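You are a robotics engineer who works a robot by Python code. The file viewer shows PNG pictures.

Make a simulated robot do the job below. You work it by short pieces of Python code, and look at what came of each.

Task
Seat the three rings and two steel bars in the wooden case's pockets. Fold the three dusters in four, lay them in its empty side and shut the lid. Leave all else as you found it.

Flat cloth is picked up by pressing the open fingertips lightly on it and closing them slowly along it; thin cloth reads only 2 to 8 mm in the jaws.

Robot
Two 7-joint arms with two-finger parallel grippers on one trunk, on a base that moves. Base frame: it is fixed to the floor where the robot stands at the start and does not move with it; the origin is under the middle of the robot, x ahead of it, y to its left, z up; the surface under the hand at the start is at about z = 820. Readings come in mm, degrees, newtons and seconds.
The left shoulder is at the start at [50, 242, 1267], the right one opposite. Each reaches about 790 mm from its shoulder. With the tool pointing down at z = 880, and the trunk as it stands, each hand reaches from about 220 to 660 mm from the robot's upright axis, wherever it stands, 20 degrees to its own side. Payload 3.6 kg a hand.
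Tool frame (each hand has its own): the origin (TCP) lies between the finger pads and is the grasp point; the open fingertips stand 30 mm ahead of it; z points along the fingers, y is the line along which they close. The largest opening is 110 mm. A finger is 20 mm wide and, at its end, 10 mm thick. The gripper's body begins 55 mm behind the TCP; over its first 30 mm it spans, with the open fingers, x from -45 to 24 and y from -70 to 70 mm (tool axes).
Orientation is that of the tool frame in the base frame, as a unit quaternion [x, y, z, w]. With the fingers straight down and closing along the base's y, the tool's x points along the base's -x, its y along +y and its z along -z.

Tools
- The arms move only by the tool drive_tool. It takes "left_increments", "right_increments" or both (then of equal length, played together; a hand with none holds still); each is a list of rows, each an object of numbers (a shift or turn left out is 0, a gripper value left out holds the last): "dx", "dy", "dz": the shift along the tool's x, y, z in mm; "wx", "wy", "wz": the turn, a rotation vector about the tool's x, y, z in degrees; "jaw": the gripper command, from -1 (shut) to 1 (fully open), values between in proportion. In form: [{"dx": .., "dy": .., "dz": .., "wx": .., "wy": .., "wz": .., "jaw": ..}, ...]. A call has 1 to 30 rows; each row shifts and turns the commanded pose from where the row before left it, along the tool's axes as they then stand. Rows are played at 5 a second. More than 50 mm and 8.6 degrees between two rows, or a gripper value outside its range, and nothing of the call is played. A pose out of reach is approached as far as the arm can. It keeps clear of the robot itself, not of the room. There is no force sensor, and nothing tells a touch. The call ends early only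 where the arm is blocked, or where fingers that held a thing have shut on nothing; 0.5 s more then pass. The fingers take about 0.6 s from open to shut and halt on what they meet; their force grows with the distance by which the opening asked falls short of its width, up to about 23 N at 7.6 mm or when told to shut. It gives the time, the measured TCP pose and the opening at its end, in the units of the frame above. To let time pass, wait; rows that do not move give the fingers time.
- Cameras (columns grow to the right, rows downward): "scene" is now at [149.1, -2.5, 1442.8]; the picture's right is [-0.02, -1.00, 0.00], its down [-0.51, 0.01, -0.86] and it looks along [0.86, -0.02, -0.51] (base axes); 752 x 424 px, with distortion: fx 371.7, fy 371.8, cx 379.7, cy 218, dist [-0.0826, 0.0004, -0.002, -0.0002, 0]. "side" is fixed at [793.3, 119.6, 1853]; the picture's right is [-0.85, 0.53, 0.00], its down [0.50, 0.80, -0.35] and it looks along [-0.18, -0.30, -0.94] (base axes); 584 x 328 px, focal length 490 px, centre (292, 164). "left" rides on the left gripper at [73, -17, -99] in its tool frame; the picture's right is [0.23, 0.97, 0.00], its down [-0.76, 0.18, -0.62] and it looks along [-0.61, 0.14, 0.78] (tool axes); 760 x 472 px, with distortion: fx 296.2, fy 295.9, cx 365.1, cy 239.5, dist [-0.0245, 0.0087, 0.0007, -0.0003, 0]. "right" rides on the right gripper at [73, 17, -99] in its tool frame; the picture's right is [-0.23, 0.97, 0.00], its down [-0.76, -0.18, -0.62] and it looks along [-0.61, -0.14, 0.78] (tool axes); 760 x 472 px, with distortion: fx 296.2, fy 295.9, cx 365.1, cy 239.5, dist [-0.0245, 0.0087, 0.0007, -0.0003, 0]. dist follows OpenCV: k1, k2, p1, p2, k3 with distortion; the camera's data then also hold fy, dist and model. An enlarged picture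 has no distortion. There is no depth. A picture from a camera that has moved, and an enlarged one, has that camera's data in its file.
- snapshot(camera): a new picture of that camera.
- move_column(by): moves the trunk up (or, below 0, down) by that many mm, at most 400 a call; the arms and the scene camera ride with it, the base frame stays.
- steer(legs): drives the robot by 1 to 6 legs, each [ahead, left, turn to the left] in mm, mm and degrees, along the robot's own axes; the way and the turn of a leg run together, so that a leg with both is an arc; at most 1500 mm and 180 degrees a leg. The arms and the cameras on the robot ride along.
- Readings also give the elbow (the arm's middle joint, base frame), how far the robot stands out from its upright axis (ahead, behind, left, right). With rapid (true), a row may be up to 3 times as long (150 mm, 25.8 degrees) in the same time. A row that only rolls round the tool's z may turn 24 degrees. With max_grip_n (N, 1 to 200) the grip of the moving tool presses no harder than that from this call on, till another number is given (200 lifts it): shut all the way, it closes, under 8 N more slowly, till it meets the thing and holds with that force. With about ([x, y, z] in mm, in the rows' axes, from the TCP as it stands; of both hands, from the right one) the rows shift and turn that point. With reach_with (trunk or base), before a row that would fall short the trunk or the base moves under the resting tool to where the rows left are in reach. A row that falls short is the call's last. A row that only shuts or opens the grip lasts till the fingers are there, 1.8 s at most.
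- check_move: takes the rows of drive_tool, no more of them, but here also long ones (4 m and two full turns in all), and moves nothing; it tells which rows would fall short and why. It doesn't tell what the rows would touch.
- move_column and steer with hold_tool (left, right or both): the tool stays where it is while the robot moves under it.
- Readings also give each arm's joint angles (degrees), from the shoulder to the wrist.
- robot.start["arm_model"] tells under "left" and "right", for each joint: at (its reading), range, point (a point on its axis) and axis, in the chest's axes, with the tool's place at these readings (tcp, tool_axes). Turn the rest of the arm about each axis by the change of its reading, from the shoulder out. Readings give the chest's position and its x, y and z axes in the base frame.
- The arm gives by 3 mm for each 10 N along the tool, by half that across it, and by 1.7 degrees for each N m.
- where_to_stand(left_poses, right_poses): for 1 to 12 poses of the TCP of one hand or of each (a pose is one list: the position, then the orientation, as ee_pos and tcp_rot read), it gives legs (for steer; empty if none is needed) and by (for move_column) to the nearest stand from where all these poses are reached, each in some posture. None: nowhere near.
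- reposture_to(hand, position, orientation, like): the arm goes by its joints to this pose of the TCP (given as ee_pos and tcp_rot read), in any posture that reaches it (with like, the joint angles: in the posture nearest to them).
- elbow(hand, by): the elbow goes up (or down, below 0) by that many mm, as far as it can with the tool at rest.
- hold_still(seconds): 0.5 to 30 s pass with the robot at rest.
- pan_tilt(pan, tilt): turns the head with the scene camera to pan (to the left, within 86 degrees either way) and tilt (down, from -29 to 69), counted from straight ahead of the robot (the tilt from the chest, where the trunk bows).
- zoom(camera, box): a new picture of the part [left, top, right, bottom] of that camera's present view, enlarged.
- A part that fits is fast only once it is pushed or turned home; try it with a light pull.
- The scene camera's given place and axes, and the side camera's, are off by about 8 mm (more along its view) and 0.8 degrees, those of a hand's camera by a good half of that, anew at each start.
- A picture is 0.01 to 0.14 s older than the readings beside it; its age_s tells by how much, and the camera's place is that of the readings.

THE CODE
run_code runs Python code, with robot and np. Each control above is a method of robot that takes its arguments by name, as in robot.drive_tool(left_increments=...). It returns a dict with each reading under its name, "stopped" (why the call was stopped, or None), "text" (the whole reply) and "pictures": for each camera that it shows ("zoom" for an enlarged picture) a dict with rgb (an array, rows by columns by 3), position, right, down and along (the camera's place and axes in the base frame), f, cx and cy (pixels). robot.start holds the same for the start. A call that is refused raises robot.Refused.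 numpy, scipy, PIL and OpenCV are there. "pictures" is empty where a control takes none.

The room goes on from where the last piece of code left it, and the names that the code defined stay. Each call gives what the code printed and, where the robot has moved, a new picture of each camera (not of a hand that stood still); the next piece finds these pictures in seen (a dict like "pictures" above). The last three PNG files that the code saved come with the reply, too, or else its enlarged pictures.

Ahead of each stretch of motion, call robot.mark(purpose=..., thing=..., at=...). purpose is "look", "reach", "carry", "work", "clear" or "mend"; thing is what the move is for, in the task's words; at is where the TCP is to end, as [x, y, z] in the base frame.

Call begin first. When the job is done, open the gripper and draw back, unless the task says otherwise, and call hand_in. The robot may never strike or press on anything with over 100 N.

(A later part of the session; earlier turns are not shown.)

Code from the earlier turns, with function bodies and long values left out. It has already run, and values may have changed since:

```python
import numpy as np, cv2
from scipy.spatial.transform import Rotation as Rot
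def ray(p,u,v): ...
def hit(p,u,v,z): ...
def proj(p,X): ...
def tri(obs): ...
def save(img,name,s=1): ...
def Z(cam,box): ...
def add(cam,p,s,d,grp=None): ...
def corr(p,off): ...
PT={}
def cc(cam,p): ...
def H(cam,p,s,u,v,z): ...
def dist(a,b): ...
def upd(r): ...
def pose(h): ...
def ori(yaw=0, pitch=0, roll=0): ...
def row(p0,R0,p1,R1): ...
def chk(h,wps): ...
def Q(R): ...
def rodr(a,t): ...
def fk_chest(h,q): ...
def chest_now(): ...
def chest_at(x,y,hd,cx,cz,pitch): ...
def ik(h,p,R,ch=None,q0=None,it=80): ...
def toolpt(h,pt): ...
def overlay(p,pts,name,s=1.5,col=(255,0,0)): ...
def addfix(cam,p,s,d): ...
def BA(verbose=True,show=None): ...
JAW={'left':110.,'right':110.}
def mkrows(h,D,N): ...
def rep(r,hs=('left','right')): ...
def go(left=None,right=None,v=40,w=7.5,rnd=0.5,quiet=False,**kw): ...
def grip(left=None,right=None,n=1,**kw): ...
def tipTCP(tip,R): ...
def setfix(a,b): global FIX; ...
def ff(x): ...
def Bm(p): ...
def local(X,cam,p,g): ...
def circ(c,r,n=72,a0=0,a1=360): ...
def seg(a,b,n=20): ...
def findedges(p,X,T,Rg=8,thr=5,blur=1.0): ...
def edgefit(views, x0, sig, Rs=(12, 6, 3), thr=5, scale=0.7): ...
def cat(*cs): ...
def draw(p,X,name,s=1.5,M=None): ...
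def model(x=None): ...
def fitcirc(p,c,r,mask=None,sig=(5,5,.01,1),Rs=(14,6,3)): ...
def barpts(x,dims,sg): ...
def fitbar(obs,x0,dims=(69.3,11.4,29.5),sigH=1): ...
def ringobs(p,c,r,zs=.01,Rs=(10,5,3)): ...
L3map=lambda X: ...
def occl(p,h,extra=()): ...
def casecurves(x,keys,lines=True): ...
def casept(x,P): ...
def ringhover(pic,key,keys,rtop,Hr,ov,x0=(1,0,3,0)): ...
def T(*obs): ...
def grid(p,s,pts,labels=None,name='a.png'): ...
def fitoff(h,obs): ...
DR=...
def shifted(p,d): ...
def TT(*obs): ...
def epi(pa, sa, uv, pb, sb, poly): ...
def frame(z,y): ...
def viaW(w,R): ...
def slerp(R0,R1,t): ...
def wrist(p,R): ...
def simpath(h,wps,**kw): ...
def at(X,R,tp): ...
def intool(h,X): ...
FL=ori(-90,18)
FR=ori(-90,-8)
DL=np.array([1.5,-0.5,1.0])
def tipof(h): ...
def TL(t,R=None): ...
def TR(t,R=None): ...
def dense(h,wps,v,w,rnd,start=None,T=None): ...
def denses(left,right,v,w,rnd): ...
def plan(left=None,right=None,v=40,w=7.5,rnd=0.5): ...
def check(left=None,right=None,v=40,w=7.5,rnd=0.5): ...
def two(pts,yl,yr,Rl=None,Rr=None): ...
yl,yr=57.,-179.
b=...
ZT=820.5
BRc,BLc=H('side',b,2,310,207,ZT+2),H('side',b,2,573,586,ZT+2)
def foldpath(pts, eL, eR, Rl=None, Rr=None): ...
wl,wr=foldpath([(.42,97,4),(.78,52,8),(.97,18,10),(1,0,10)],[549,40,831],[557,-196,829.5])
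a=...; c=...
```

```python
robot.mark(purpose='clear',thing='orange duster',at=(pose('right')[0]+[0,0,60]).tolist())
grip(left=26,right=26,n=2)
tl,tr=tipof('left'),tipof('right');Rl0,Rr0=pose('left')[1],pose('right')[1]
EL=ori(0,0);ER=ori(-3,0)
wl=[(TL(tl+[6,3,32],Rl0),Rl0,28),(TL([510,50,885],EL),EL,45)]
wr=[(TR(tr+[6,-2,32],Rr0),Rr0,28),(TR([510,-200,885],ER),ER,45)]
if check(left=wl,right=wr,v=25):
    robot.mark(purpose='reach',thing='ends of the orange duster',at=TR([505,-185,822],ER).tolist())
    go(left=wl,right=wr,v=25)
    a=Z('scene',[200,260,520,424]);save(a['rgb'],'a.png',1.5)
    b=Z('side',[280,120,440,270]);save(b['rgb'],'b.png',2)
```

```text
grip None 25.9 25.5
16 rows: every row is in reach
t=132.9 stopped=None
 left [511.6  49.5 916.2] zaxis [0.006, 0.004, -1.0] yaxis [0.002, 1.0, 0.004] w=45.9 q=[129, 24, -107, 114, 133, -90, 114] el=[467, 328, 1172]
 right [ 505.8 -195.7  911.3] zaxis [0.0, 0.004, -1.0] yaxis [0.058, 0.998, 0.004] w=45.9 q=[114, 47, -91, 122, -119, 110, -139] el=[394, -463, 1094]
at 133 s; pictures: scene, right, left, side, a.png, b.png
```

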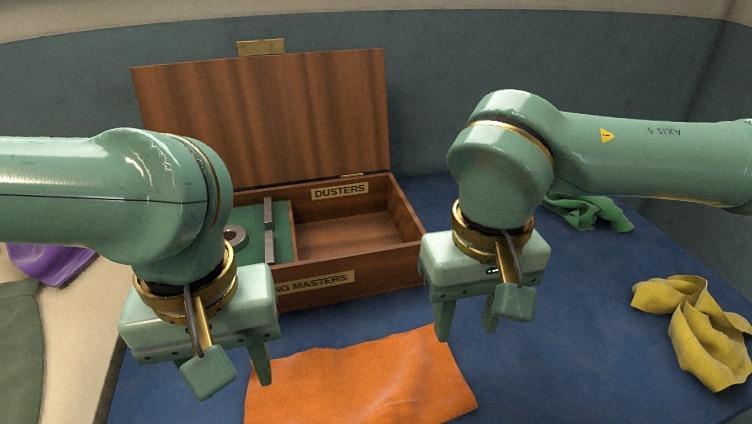

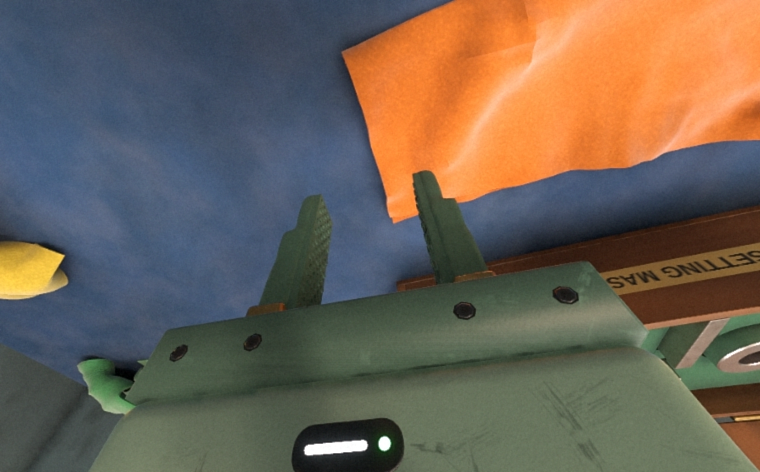

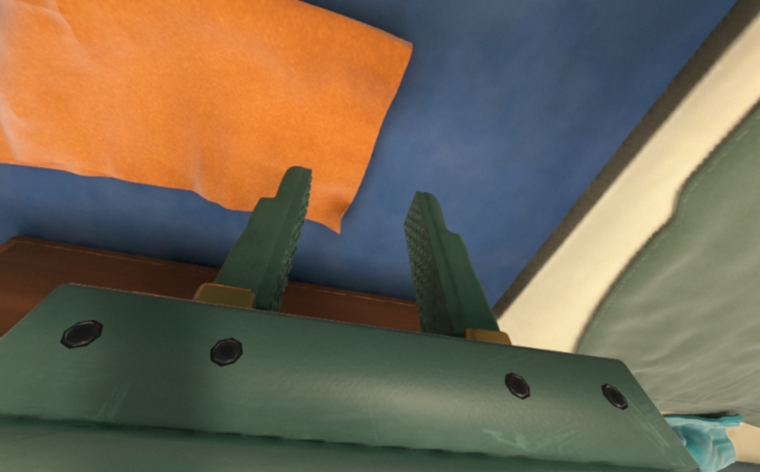

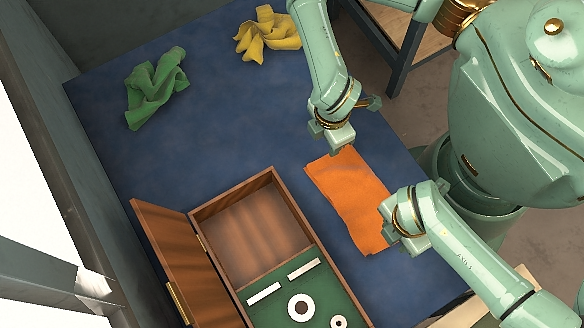

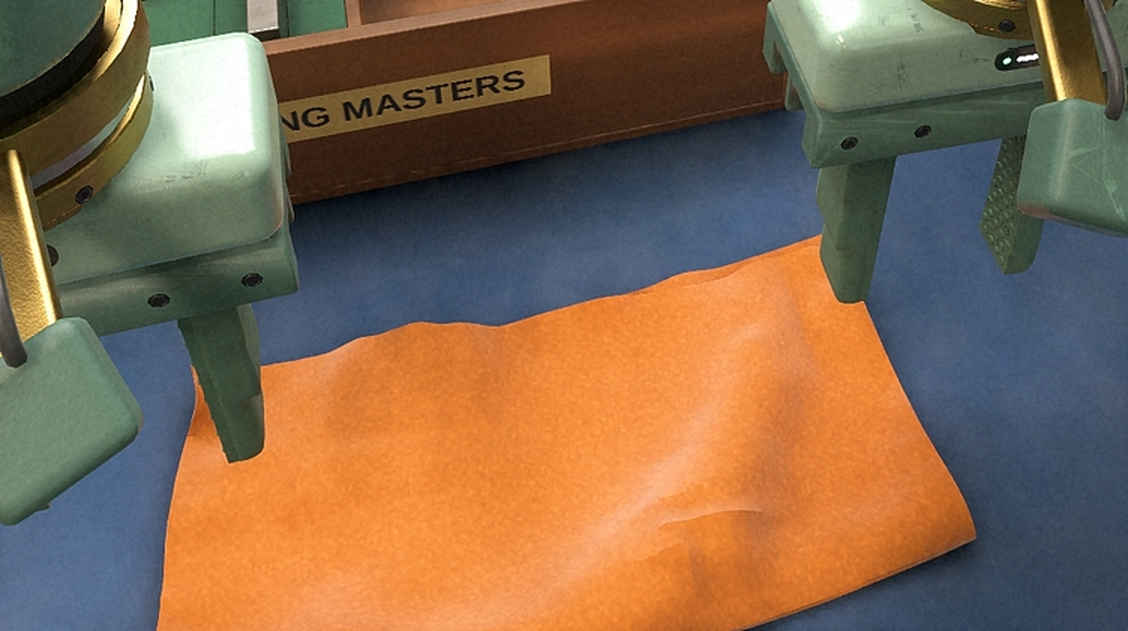

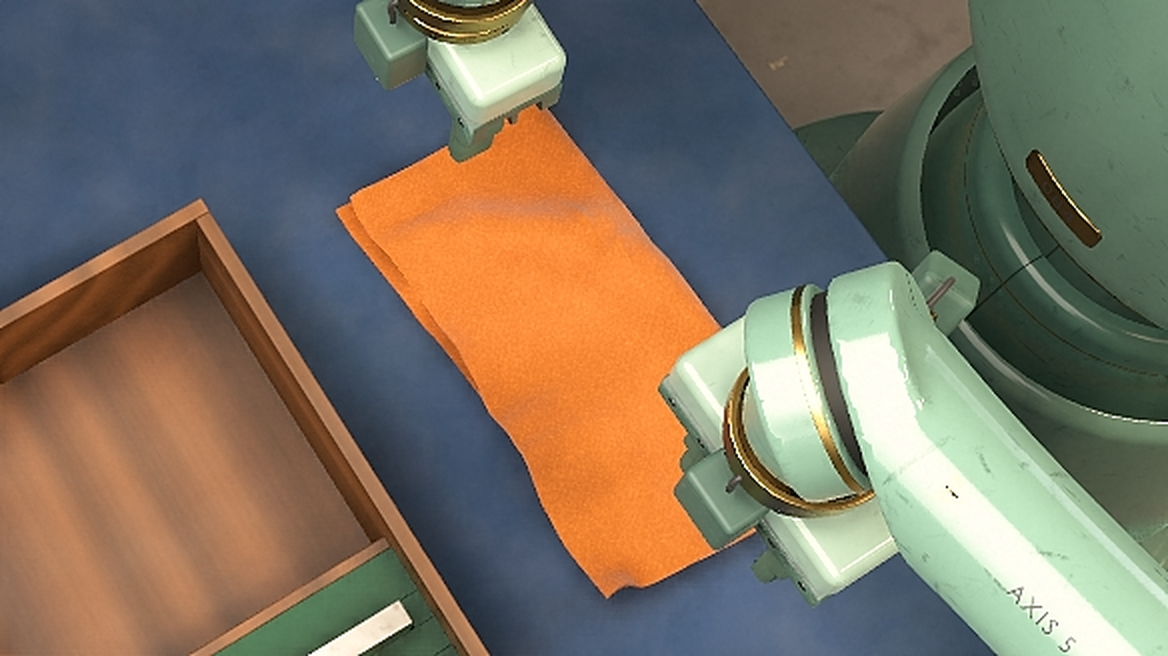

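```python
Ln,Rn=seen['left'],seen['right']
for uv in[(412,43),(392,100),(372,160),(340,233)]: print('L',H('left',Ln,1,*uv,ZT+4+DL[2]))
for uv in[(342,52),(356,100),(372,160),(392,222)]: print('R',H('right',Rn,1,*uv,ZT+4+DR[2]))
print('side',[H('side',b,2,u,v,ZT+4) for u,v in[(335,209),(350,196),(545,108),(608,597),(700,560)]])
print('case bottom by right cam',H('right',Rn,1,397,283,ZT+DR[2])-DR,PT['bFR'],'by left',H('left',Ln,1,15,238,ZT+DL[2])-DL)
c=Z('left',[290,20,470,250]);d=Z('right',[290,30,470,240]);save(np.concatenate([c['rgb'],d['rgb']],0),'c.png',1)
```

```text
L [451.   62.5 825.5]
L [479.9  60.  825.5]
L [517.9  57.5 825.5]
L [581.3  47.5 825.5]
R [ 443.  -192.1  820.6]
R [ 469.7 -192.6  820.6]
R [ 510.5 -194.3  820.6]
R [ 566.4 -193.9  820.6]
side [array([ 572.6, -194.4,  824.5]), array([ 562.1, -196.4,  824.5]), array([ 448.2, -183.8,  824.5]), array([567.7,  45.2, 824.5]), array([519.3,  54.1, 824.5])]
case bottom by right cam [ 646.5 -210.9  820.5] [ 643.5 -208.9  820.2] by left [ 645.6 -207.8  820.5]
at 133 s; pictures: c.png
```

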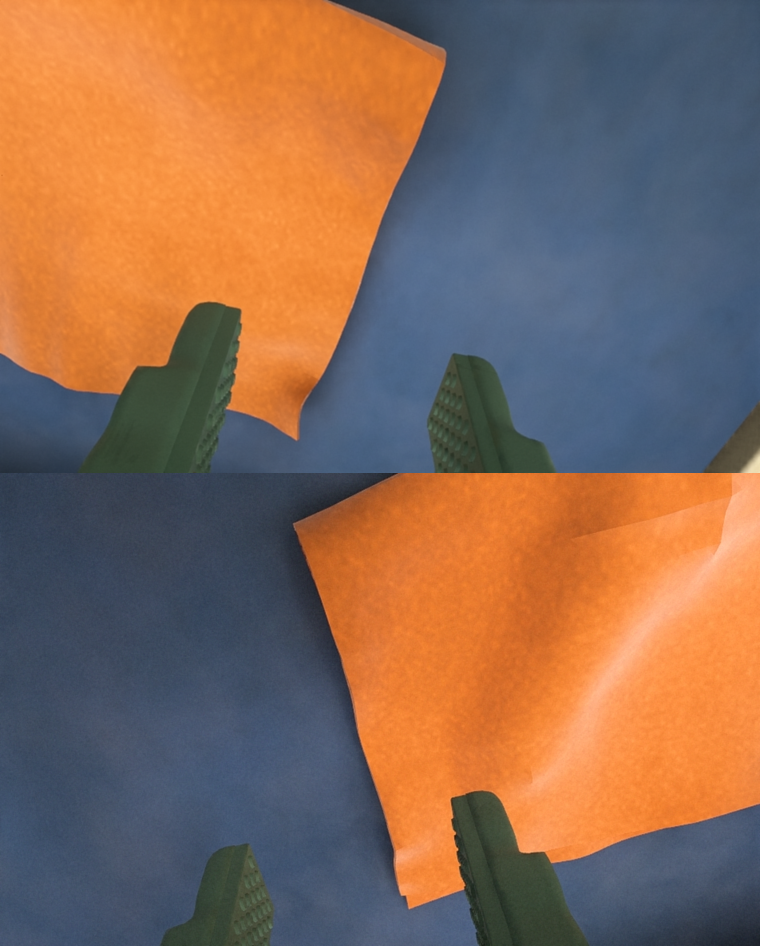

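```python
EL=ori(-2,0,-4);ER=ori(-1,0,4)
zl,zr=ZT+DL[2],ZT+DR[2]
pL=np.array([520,42.5,zl+1.0]);pR=np.array([514,-179.5,zr+1.0])
wl=[(tipTCP(pL+[0,0,18],EL),EL,43),(tipTCP(pL,EL),EL,43,5)]
wr=[(tipTCP(pR+[0,0,18],ER),ER,43),(tipTCP(pR,ER),ER,43,5)]
go(left=wl,right=wr,v=20)
print(toolpt('left',[0,0,30]),pL,toolpt('right',[0,0,30]),pR)
c=Z('left',[260,100,480,280]);d=Z('right',[260,100,480,280]);save(np.concatenate([c['rgb'],d['rgb']],0),'c.png',1)
```

```text
t=134.9 stopped=None
 left [519.1  44.  852.6] zaxis [-0.005, -0.066, -0.998] yaxis [0.032, 0.997, -0.066] w=42.9 q=[119, 25, -108, 113, 120, -83, 110] el=[481, 333, 1120]
 right [ 513.9 -181.9  849.6] zaxis [0.003, 0.066, -0.998] yaxis [0.02, 0.998, 0.066] w=42.5 q=[104, 46, -93, 121, -123, 100, -137] el=[399, -460, 1056]
[518.9  42.  822.7] [520.   42.5 822.5] [ 514.  -179.9  819.7] [ 514.  -179.5  817.6]
at 135 s; pictures: scene, right, left, side, c.png
```

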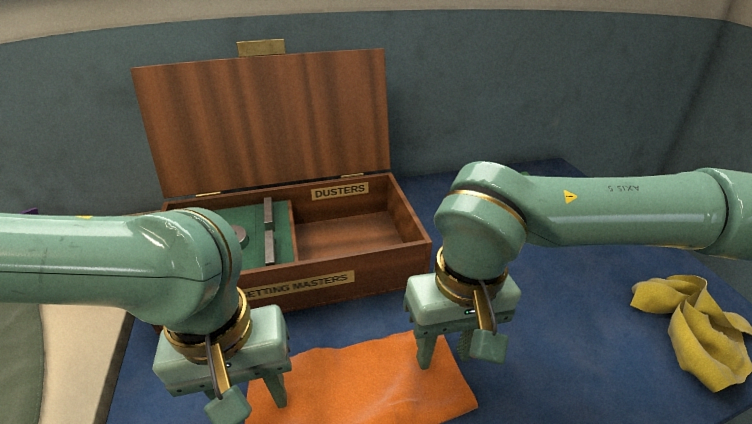

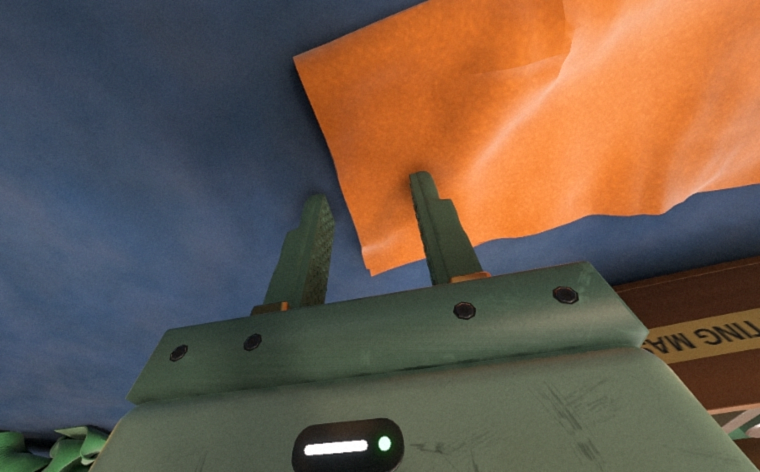

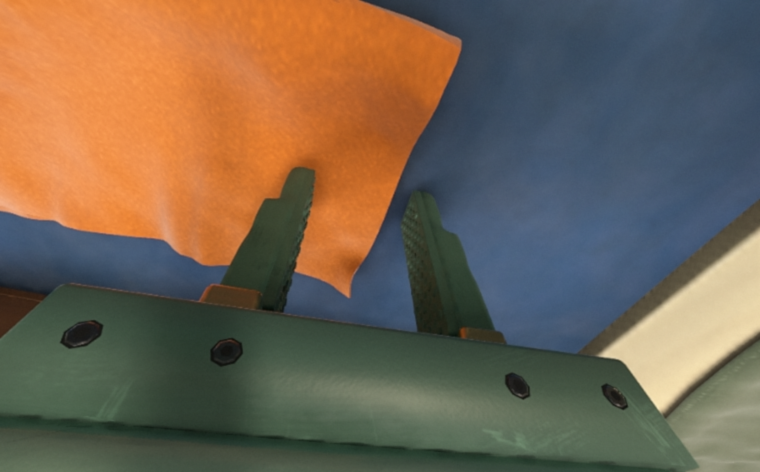

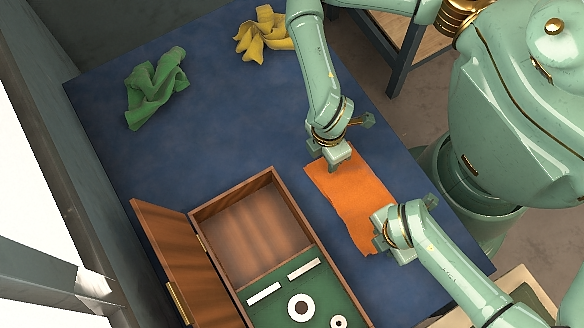

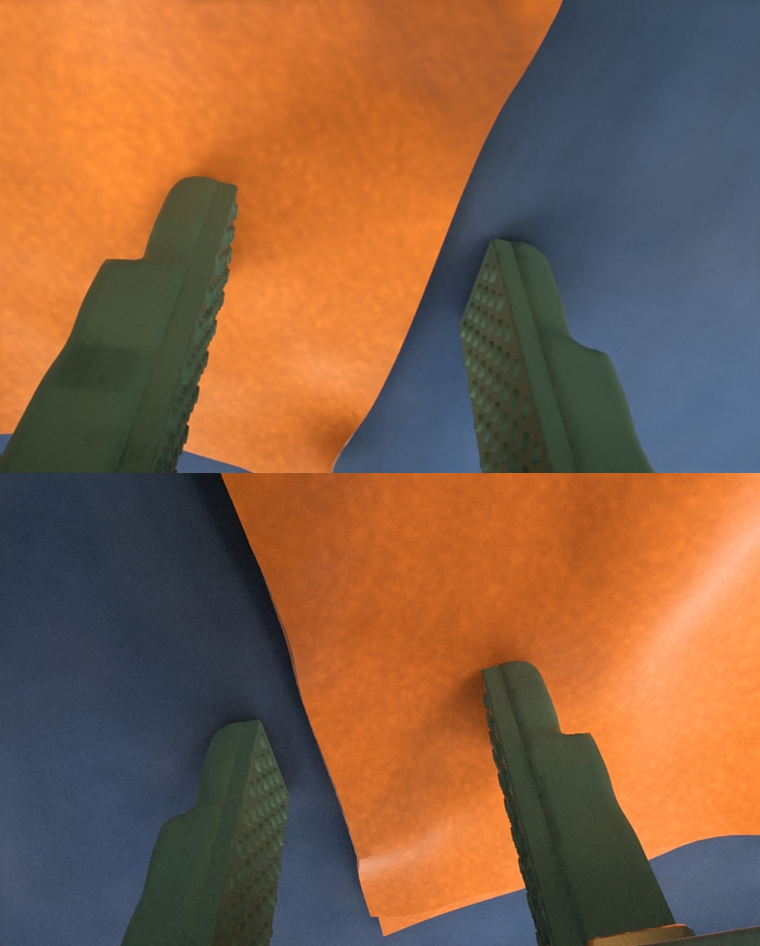

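```python
def sweep(spec,n=7):
    # spec: hand -> (sign of the tool's y toward the finger that stays, dz first, dz over the sweep)
    a={}
    for h,(sg,dz0,dz1) in spec.items():
        p,R=pose(h);w=JAW[h];y=R.apply([0,1,0]);y[2]=0;y/=np.linalg.norm(y)
        rows=[]
        for k in range(n+1):
            d=np.array([0,0,dz0]) if k==0 else sg*y*(w-4)/2/n+[0,0,dz1/n]
            t=R.inv().apply(d);wk=w if k==0 else (w-(w-4)*k/n if k<n else 0)
            rows.append(dict(dx=float(t[0]),dy=float(t[1]),dz=float(t[2]),jaw=float(wk/55-1)))
        rows.append(dict(jaw=-1.));a[h+'_increments']=rows;JAW[h]=0
    r=upd(robot.drive_tool(**a));rep(r,list(spec))
robot.mark(purpose='work',thing='orange duster',at=(pose('right')[0]+[0,20,0]).tolist())
sweep({'left':(-1,-1.8,-1.0),'right':(1,0,-0.5)})
print(toolpt('left',[0,0,30]),toolpt('right',[0,0,30]))
c=Z('left',[220,60,520,290]);d=Z('right',[220,60,520,290]);save(np.concatenate([c['rgb'],d['rgb']],0),'c.png',1)
a=Z('scene',[200,260,520,424]);save(a['rgb'],'a.png',1.5)
```

```text
t=137.0 stopped=None
 left [518.4  24.9 851.2] zaxis [-0.007, -0.068, -0.998] yaxis [0.032, 0.997, -0.068] w=3.0 q=[118, 21, -108, 111, 121, -83, 111] el=[486, 314, 1119]
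 right [ 514.1 -162.3  849.7] zaxis [0.003, 0.066, -0.998] yaxis [0.018, 0.998, 0.066] w=3.0 q=[104, 43, -93, 120, -123, 100, -135] el=[412, -446, 1055]
[518.2  22.9 821.3] [ 514.2 -160.3  819.8]
at 137 s; pictures: scene, right, left, side, c.png, a.png
```

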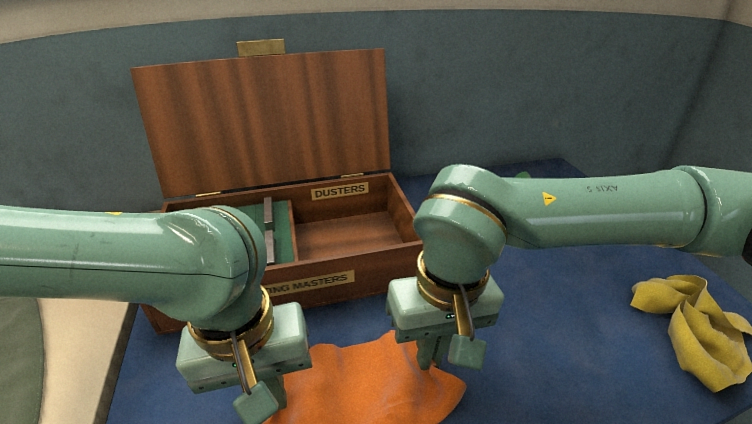

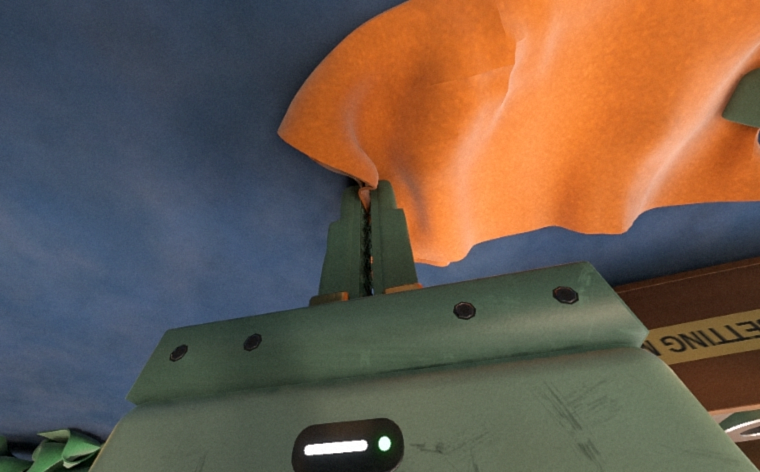

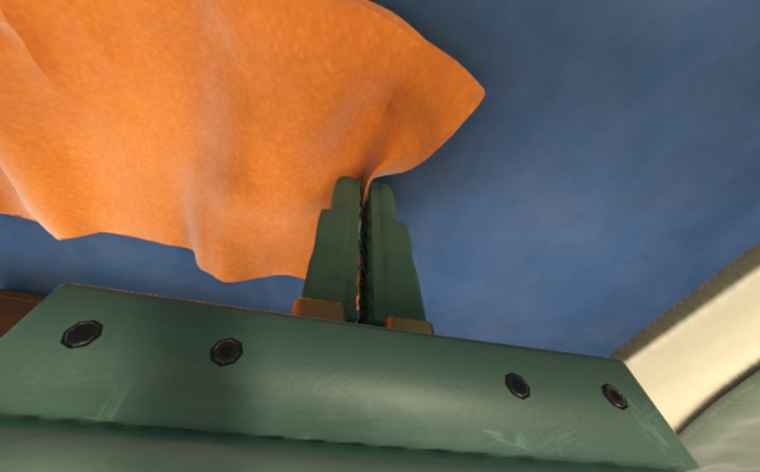

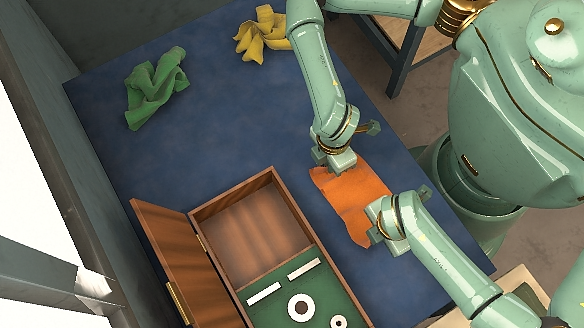

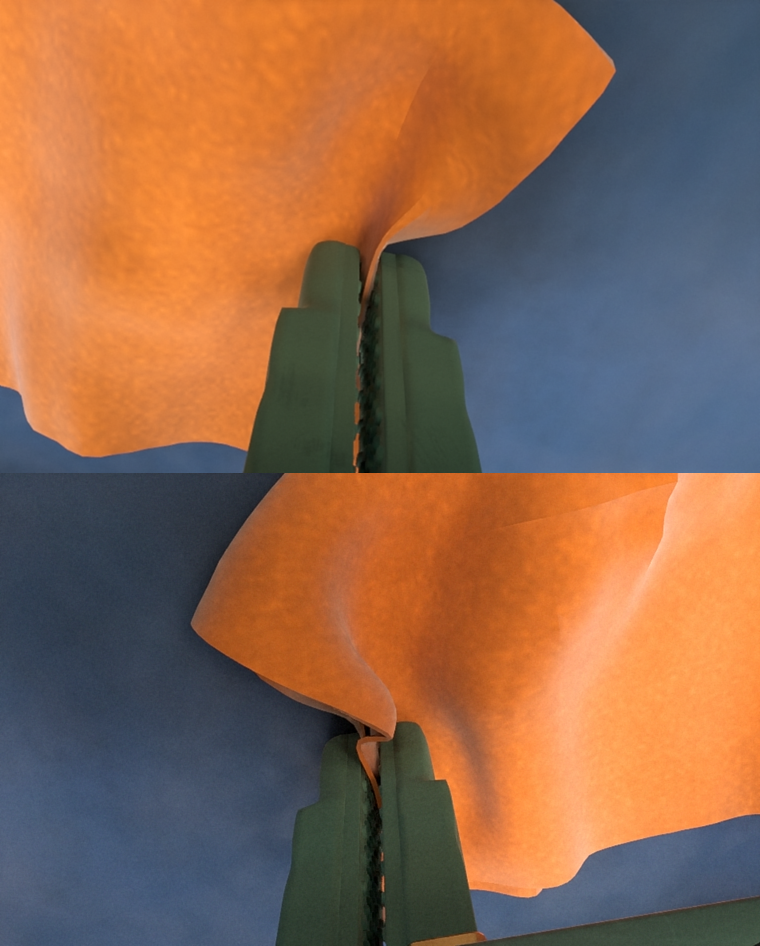

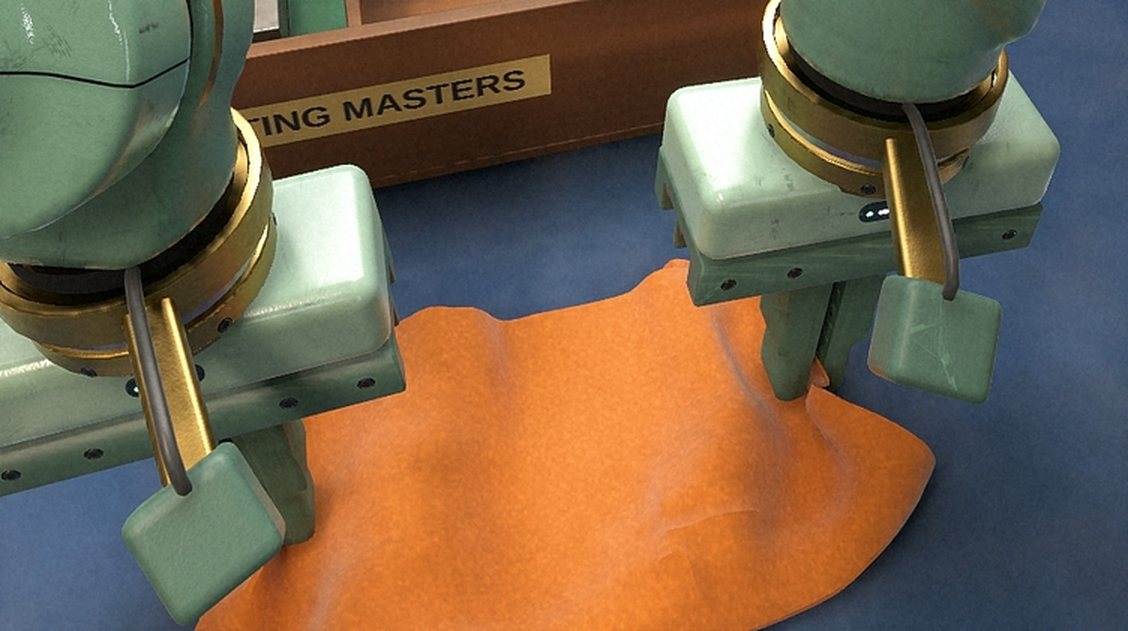

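```python
print(PT['flBR'],PT['flFR'],PT['rFR'],PT['rBR'])
tl,tr=tipof('left'),tipof('right');print(tl,tr)
CL=ori(-1,12,-9);CR=ori(-4,8,12)
Rl0,Rr0=pose('left')[1],pose('right')[1]
m=lambda R0,R1,t:slerp(R0,R1,t)
wl=[(TL(tl+[0,-3,50],Rl0),Rl0),(TL([570,-15,985],m(Rl0,CL,.5)),m(Rl0,CL,.5)),(TL([700,-55,1005],CL),CL),(TL([753,-66,975],CL),CL),(TL([755,-66,905],CL),CL)]
wr=[(TR(tr+[0,2,55],Rr0),Rr0),(TR([570,-172,1010],m(Rr0,CR,.5)),m(Rr0,CR,.5)),(TR([700,-184,1055],CR),CR),(TR([753,-184,1050],CR),CR),(TR([755,-182,1000],CR),CR)]
simpath('left',wl+[(TL([755,-66,836],CL),CL)]);simpath('right',wr+[(TR([755,-182,940],CR),CR),(TR([755,-70,845],ori(-4,10,0)),ori(-4,10,0))])
ok=check(left=wl+[(TL([755,-66,836],CL),CL)],right=wr+[(TR([755,-182,940],CR),CR)],v=25,rnd=.8)
```

```text
[ 832.2 -202.7  829. ] [ 649.3 -200.8  829. ] [ 641.4 -207.9  905.3] [ 840.9 -211.   905.3]
[516.7  23.4 820.3] [ 518.6 -163.8  823.6]
left end q [ 107.9   -8.6 -101.2   35.1  122.8  -83.3   67.5] elbow end [ 488.5  151.9 1068.7] min z 1069.0 min x 465.0 max err 0.0
right end q [ 115.8   -0.1 -116.1   47.8  -96.5   84.5 -157.6] elbow end [ 480.2 -230.  1104.6] min z 1055.0 min x 405.0 max err 66.6
25 rows: right hand would fall short: row 16, 17, 18 (row 16: joint 7 at its end (1 is at the shoulder); short by 17.0 mm and 0.0 degrees; another posture of the arm reaches the last pose; with reach_with the robot looks for a place from which the rows are in reach)
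at 137 s; pictures: scene, side
```

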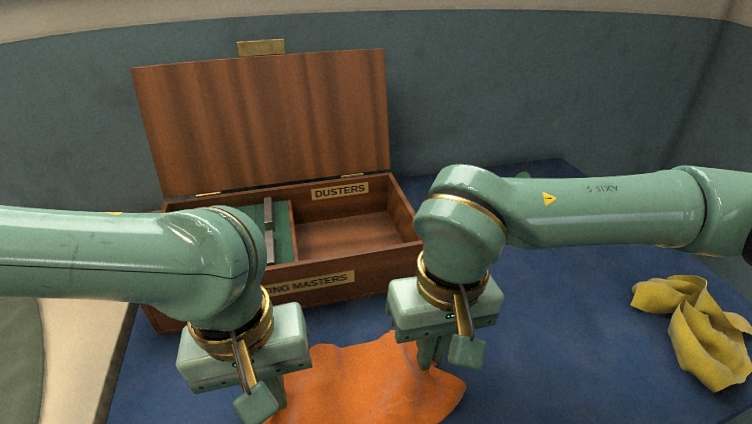

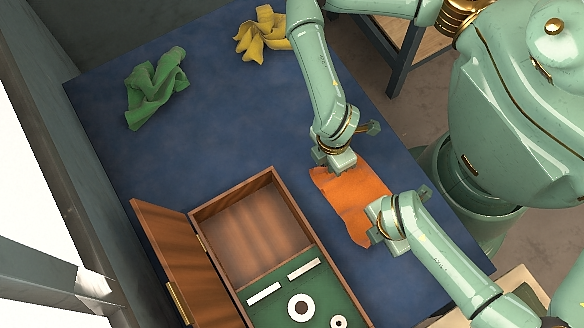

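```python
CR=ori(-12,12,10)
wl=[(TL(tl+[0,-3,50],Rl0),Rl0),(TL([565,-12,980],m(Rl0,CL,.5)),m(Rl0,CL,.5)),(TL([690,-48,1000],CL),CL),(TL([748,-63,965],CL),CL),(TL([751,-66,900],CL),CL)]
wr=[(TR(tr+[0,2,55],Rr0),Rr0),(TR([565,-172,1000],m(Rr0,CR,.5)),m(Rr0,CR,.5)),(TR([690,-184,1030],CR),CR),(TR([748,-184,1018],CR),CR),(TR([751,-182,990],CR),CR)]
simpath('right',wr+[(TR([751,-182,940],CR),CR),(TR([751,-70,845],ori(-4,10,0)),ori(-4,10,0))])
ok=check(left=wl+[(TL([751,-66,836],CL),CL)],right=wr+[(TR([751,-182,940],CR),CR)],v=25,rnd=.8)
if ok:
    robot.mark(purpose='carry',thing='orange duster',at=TL([751,-66,836],CL).tolist())
    go(left=wl,right=wr,v=22,rnd=.9)
    upd(robot.hold_still(seconds=0.8))
    a=Z('scene',[240,110,480,300]);save(a['rgb'],'a.png',1.5)
```

```text
right end q [ 107.4    3.2  -95.    50.  -122.5   96.7 -159.9] elbow end [ 483.3 -245.3 1069.4] min z 1055.0 min x 404.0 max err 0.0
25 rows: every row is in reach
t=142.4 stopped=None
 left [746.7 -62.6 928.9] zaxis [0.204, -0.158, -0.966] yaxis [0.05, 0.987, -0.151] w=3.0 q=[114, -7, -96, 38, 125, -92, 72] el=[489, 157, 1099]
 right [ 739.8 -183.  1011.7] zaxis [0.235, 0.133, -0.963] yaxis [0.164, 0.971, 0.175] w=3.0 q=[120, 24, -90, 64, -115, 103, -164] el=[454, -358, 1136]
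at 143 s; pictures: scene, right, left, side, a.png
```

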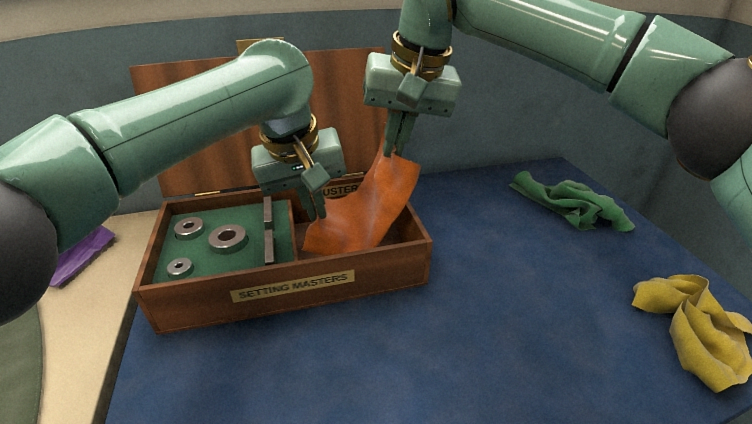

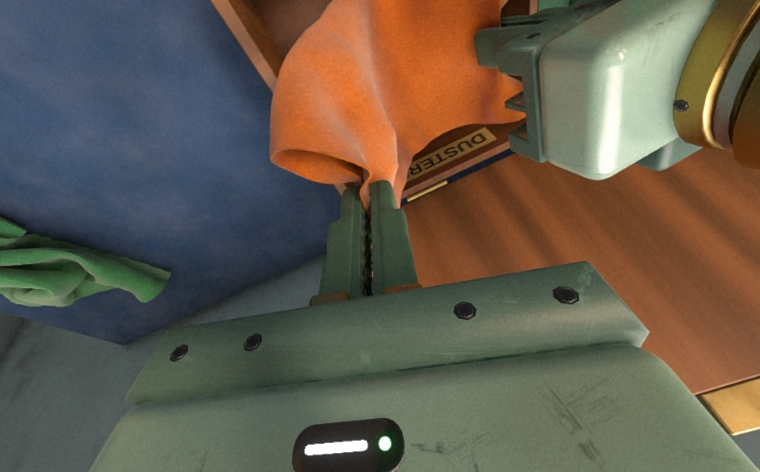

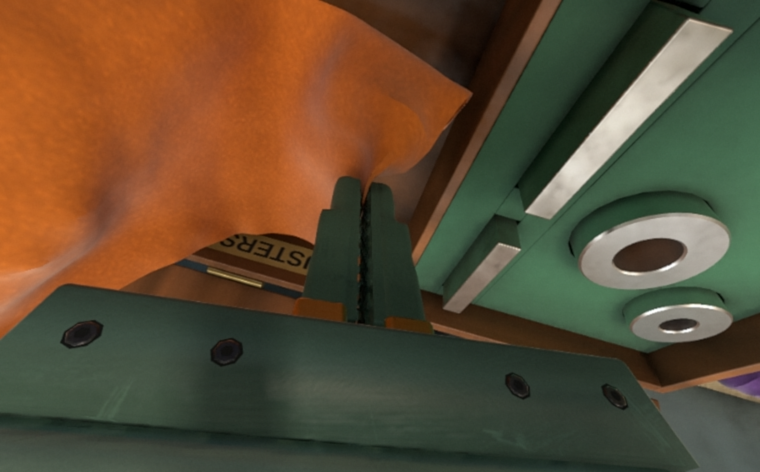

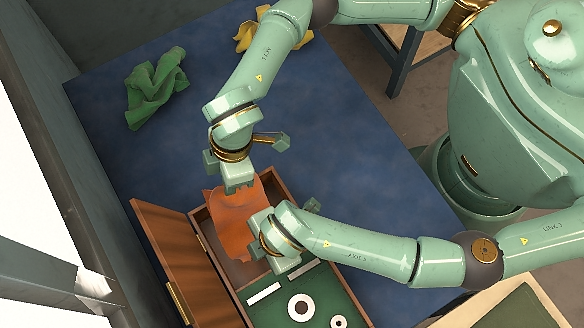

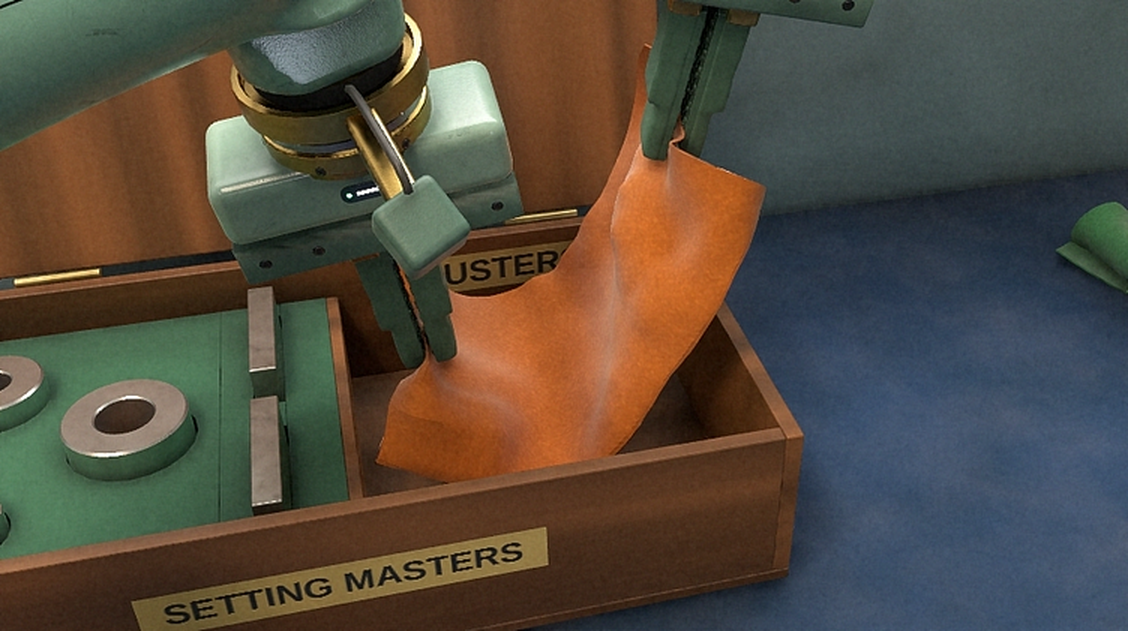

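```python
b=Z('side',[180,160,320,280]);save(b['rgb'],'b.png',2)
print('near-left corner',TT((cc('scene',a),1.5,377,461),(shifted(cc('left',seen['left']),-DL),1,472,94)))
print(tipof('left'),tipof('right'))
```

```text
near-left corner (array([701.3, -35.9, 880.6]), [1.0, 1.0])
[751.3 -66.8 899.2] [ 751.3 -182.4  986.8]
at 143 s; pictures: b.png
```

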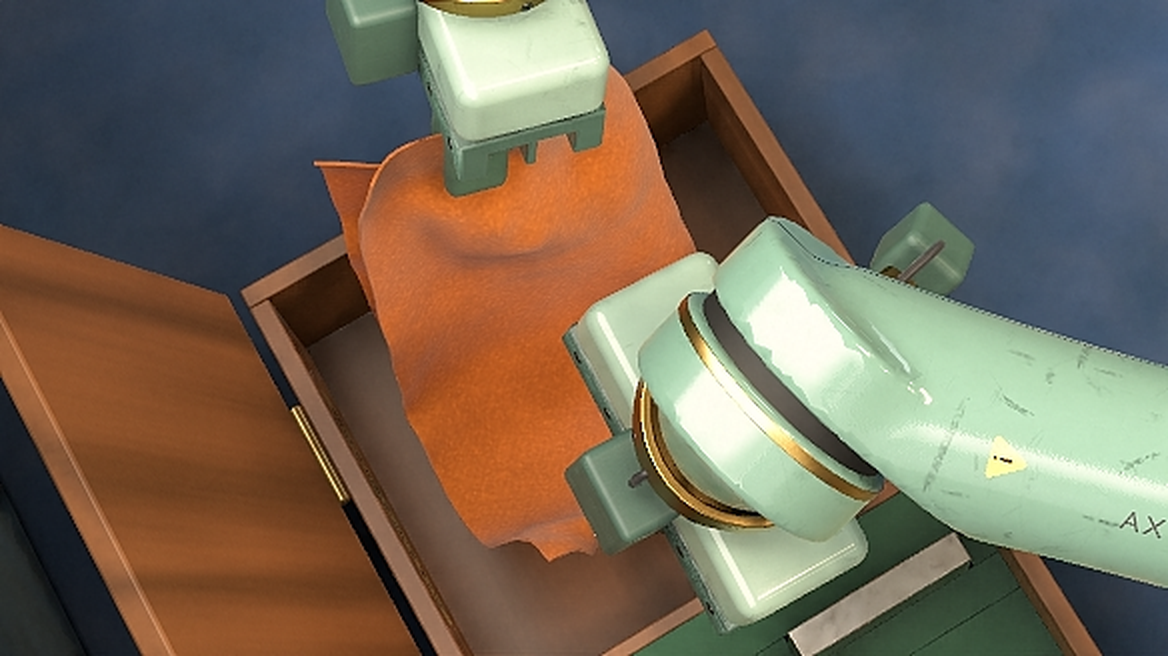

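```python
wl=[(TL([747,-62,872],CL),CL),(TL([746,-70,838],CL),CL)]
wr=[(TR([747,-178,965],CR),CR),(TR([746,-186,935],CR),CR)]
if check(left=wl,right=wr,v=12,rnd=.7):
    go(left=wl,right=wr,v=12,rnd=.7)
    a=Z('scene',[240,140,480,300]);save(a['rgb'],'a.png',1.5)
    b=Z('side',[180,160,320,280]);save(b['rgb'],'b.png',2)
```

```text
9 rows: every row is in reach
t=145.2 stopped=None
 left [741.5 -65.9 867.7] zaxis [0.201, -0.164, -0.966] yaxis [0.05, 0.986, -0.157] w=3.0 q=[108, -6, -99, 41, 120, -84, 72] el=[492, 164, 1070]
 right [ 734.8 -185.9  960. ] zaxis [0.233, 0.125, -0.964] yaxis [0.173, 0.971, 0.167] w=3.0 q=[114, 27, -89, 70, -118, 99, -159] el=[454, -373, 1105]
at 145 s; pictures: scene, right, left, side, a.png, b.png
```

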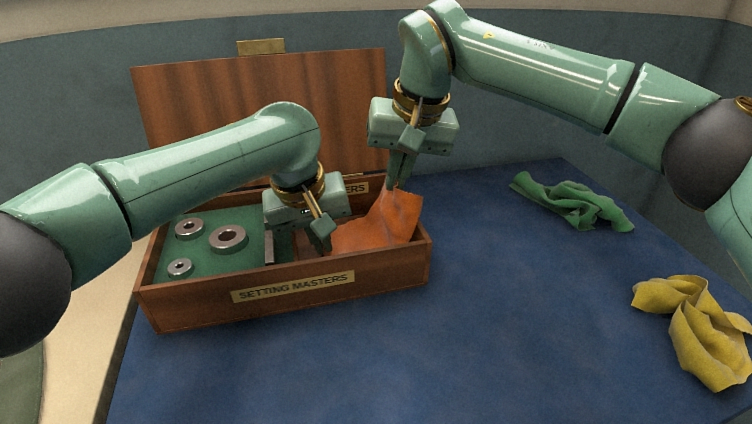

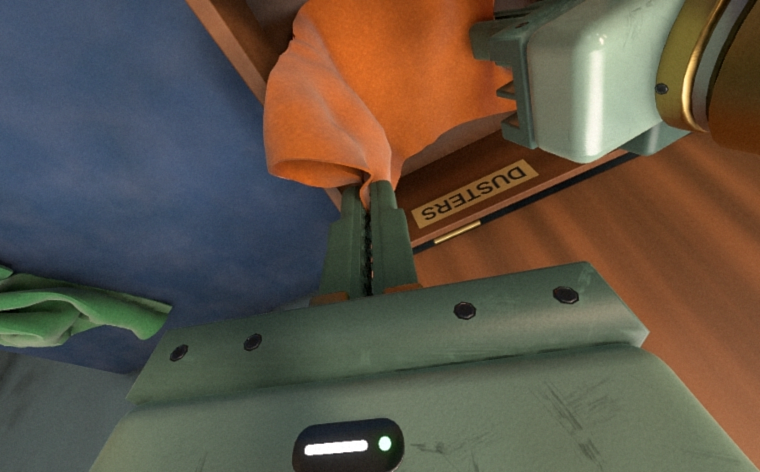

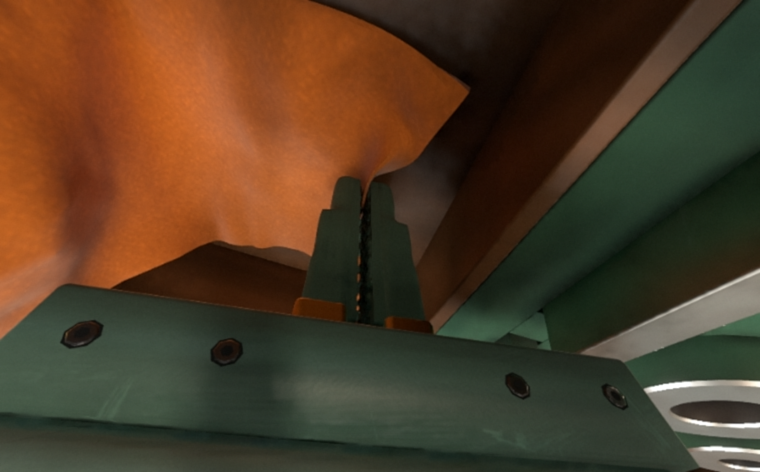

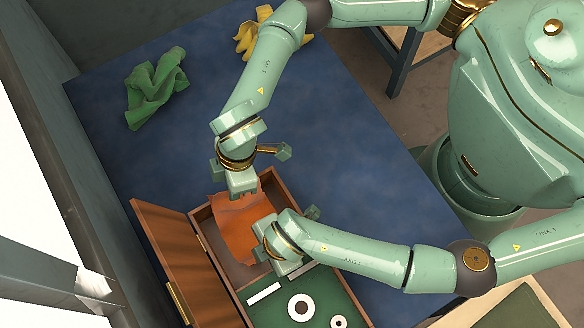

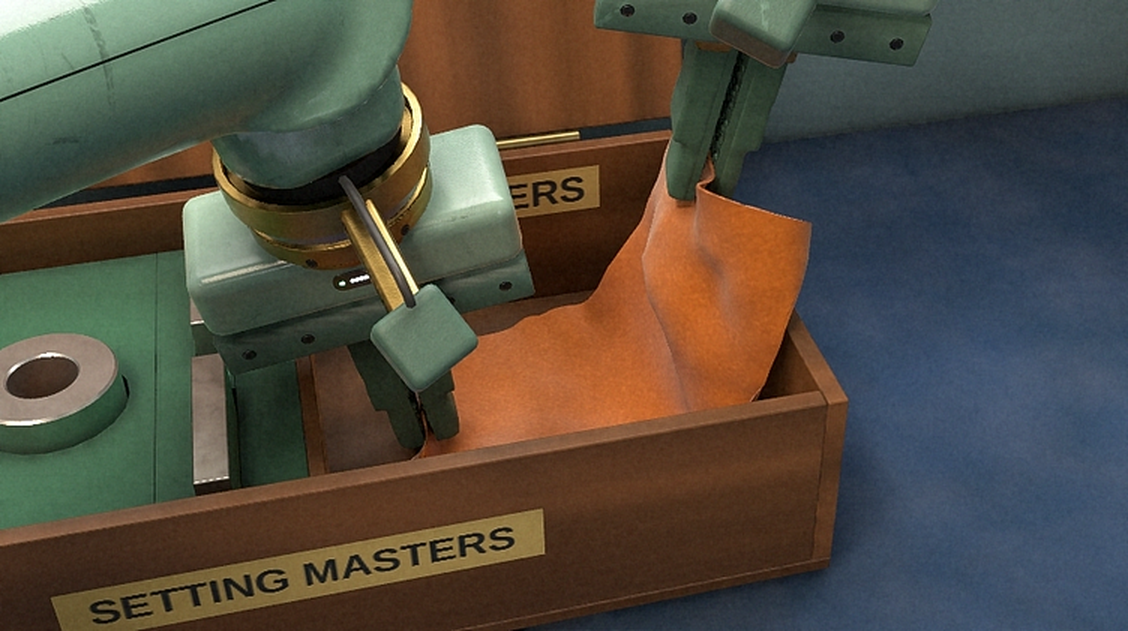

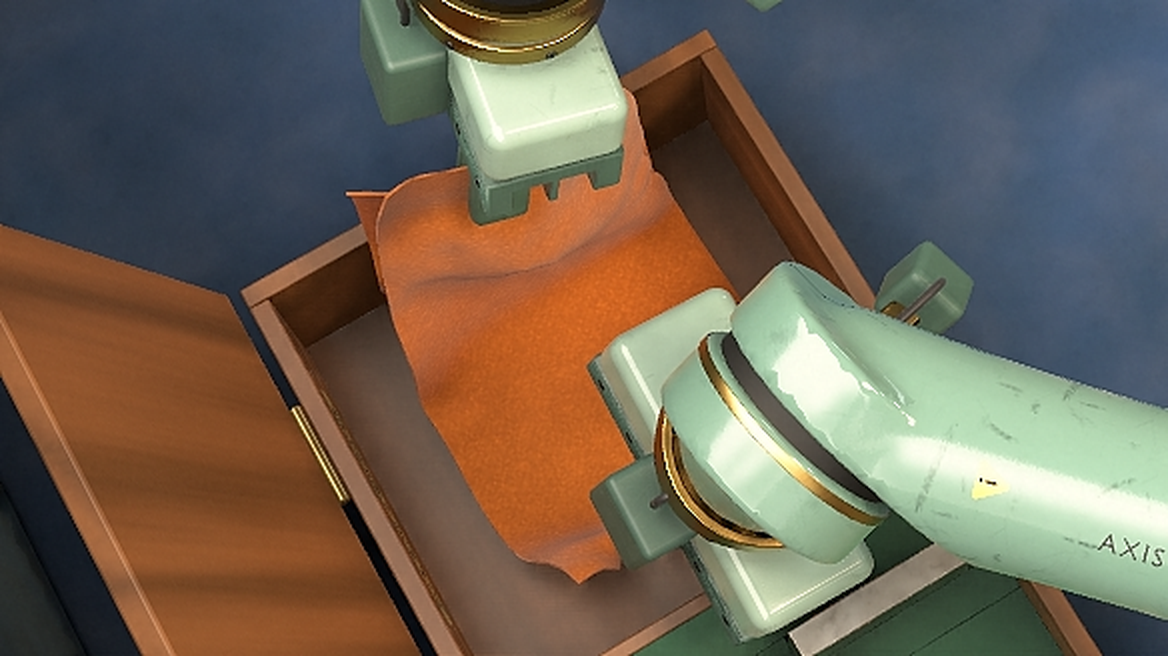

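```python
robot.mark(purpose='clear',thing='orange duster',at=[540,110,1010])
grip(left=34,n=2)
tl=tipof('left');Rl0=pose('left')[1]
WL=ori(-35,25)
wl=[(TL(tl+[-4,6,40],Rl0),Rl0,34,18),(TL(tl+[-25,30,115],Rl0),Rl0),(TL([540,90,985],WL),WL,45)]
simpath('left',wl)
go(left=wl,v=35)
a=Z('scene',[270,160,450,290]);save(a['rgb'],'a.png',1.5)
b=Z('side',[180,160,320,280]);save(b['rgb'],'b.png',2)
d=Z('right',[250,0,600,240]);save(d['rgb'],'c.png',1.3)
```

```text
grip None 33.7 3.0
left end q [130.9  44.5 -91.5 127.7 121.1 -90.7  79.3] elbow end [ 415.3  427.2 1164.6] min z 1069.0 min x 415.0 max err 0.0
t=149.6 stopped=None
 left [ 530.6   97.2 1013.2] zaxis [0.352, -0.242, -0.904] yaxis [0.572, 0.82, 0.003] w=44.8 q=[131, 45, -92, 128, 121, -90, 80] el=[414, 428, 1166]
at 150 s; pictures: scene, left, side, a.png, b.png, c.png
```

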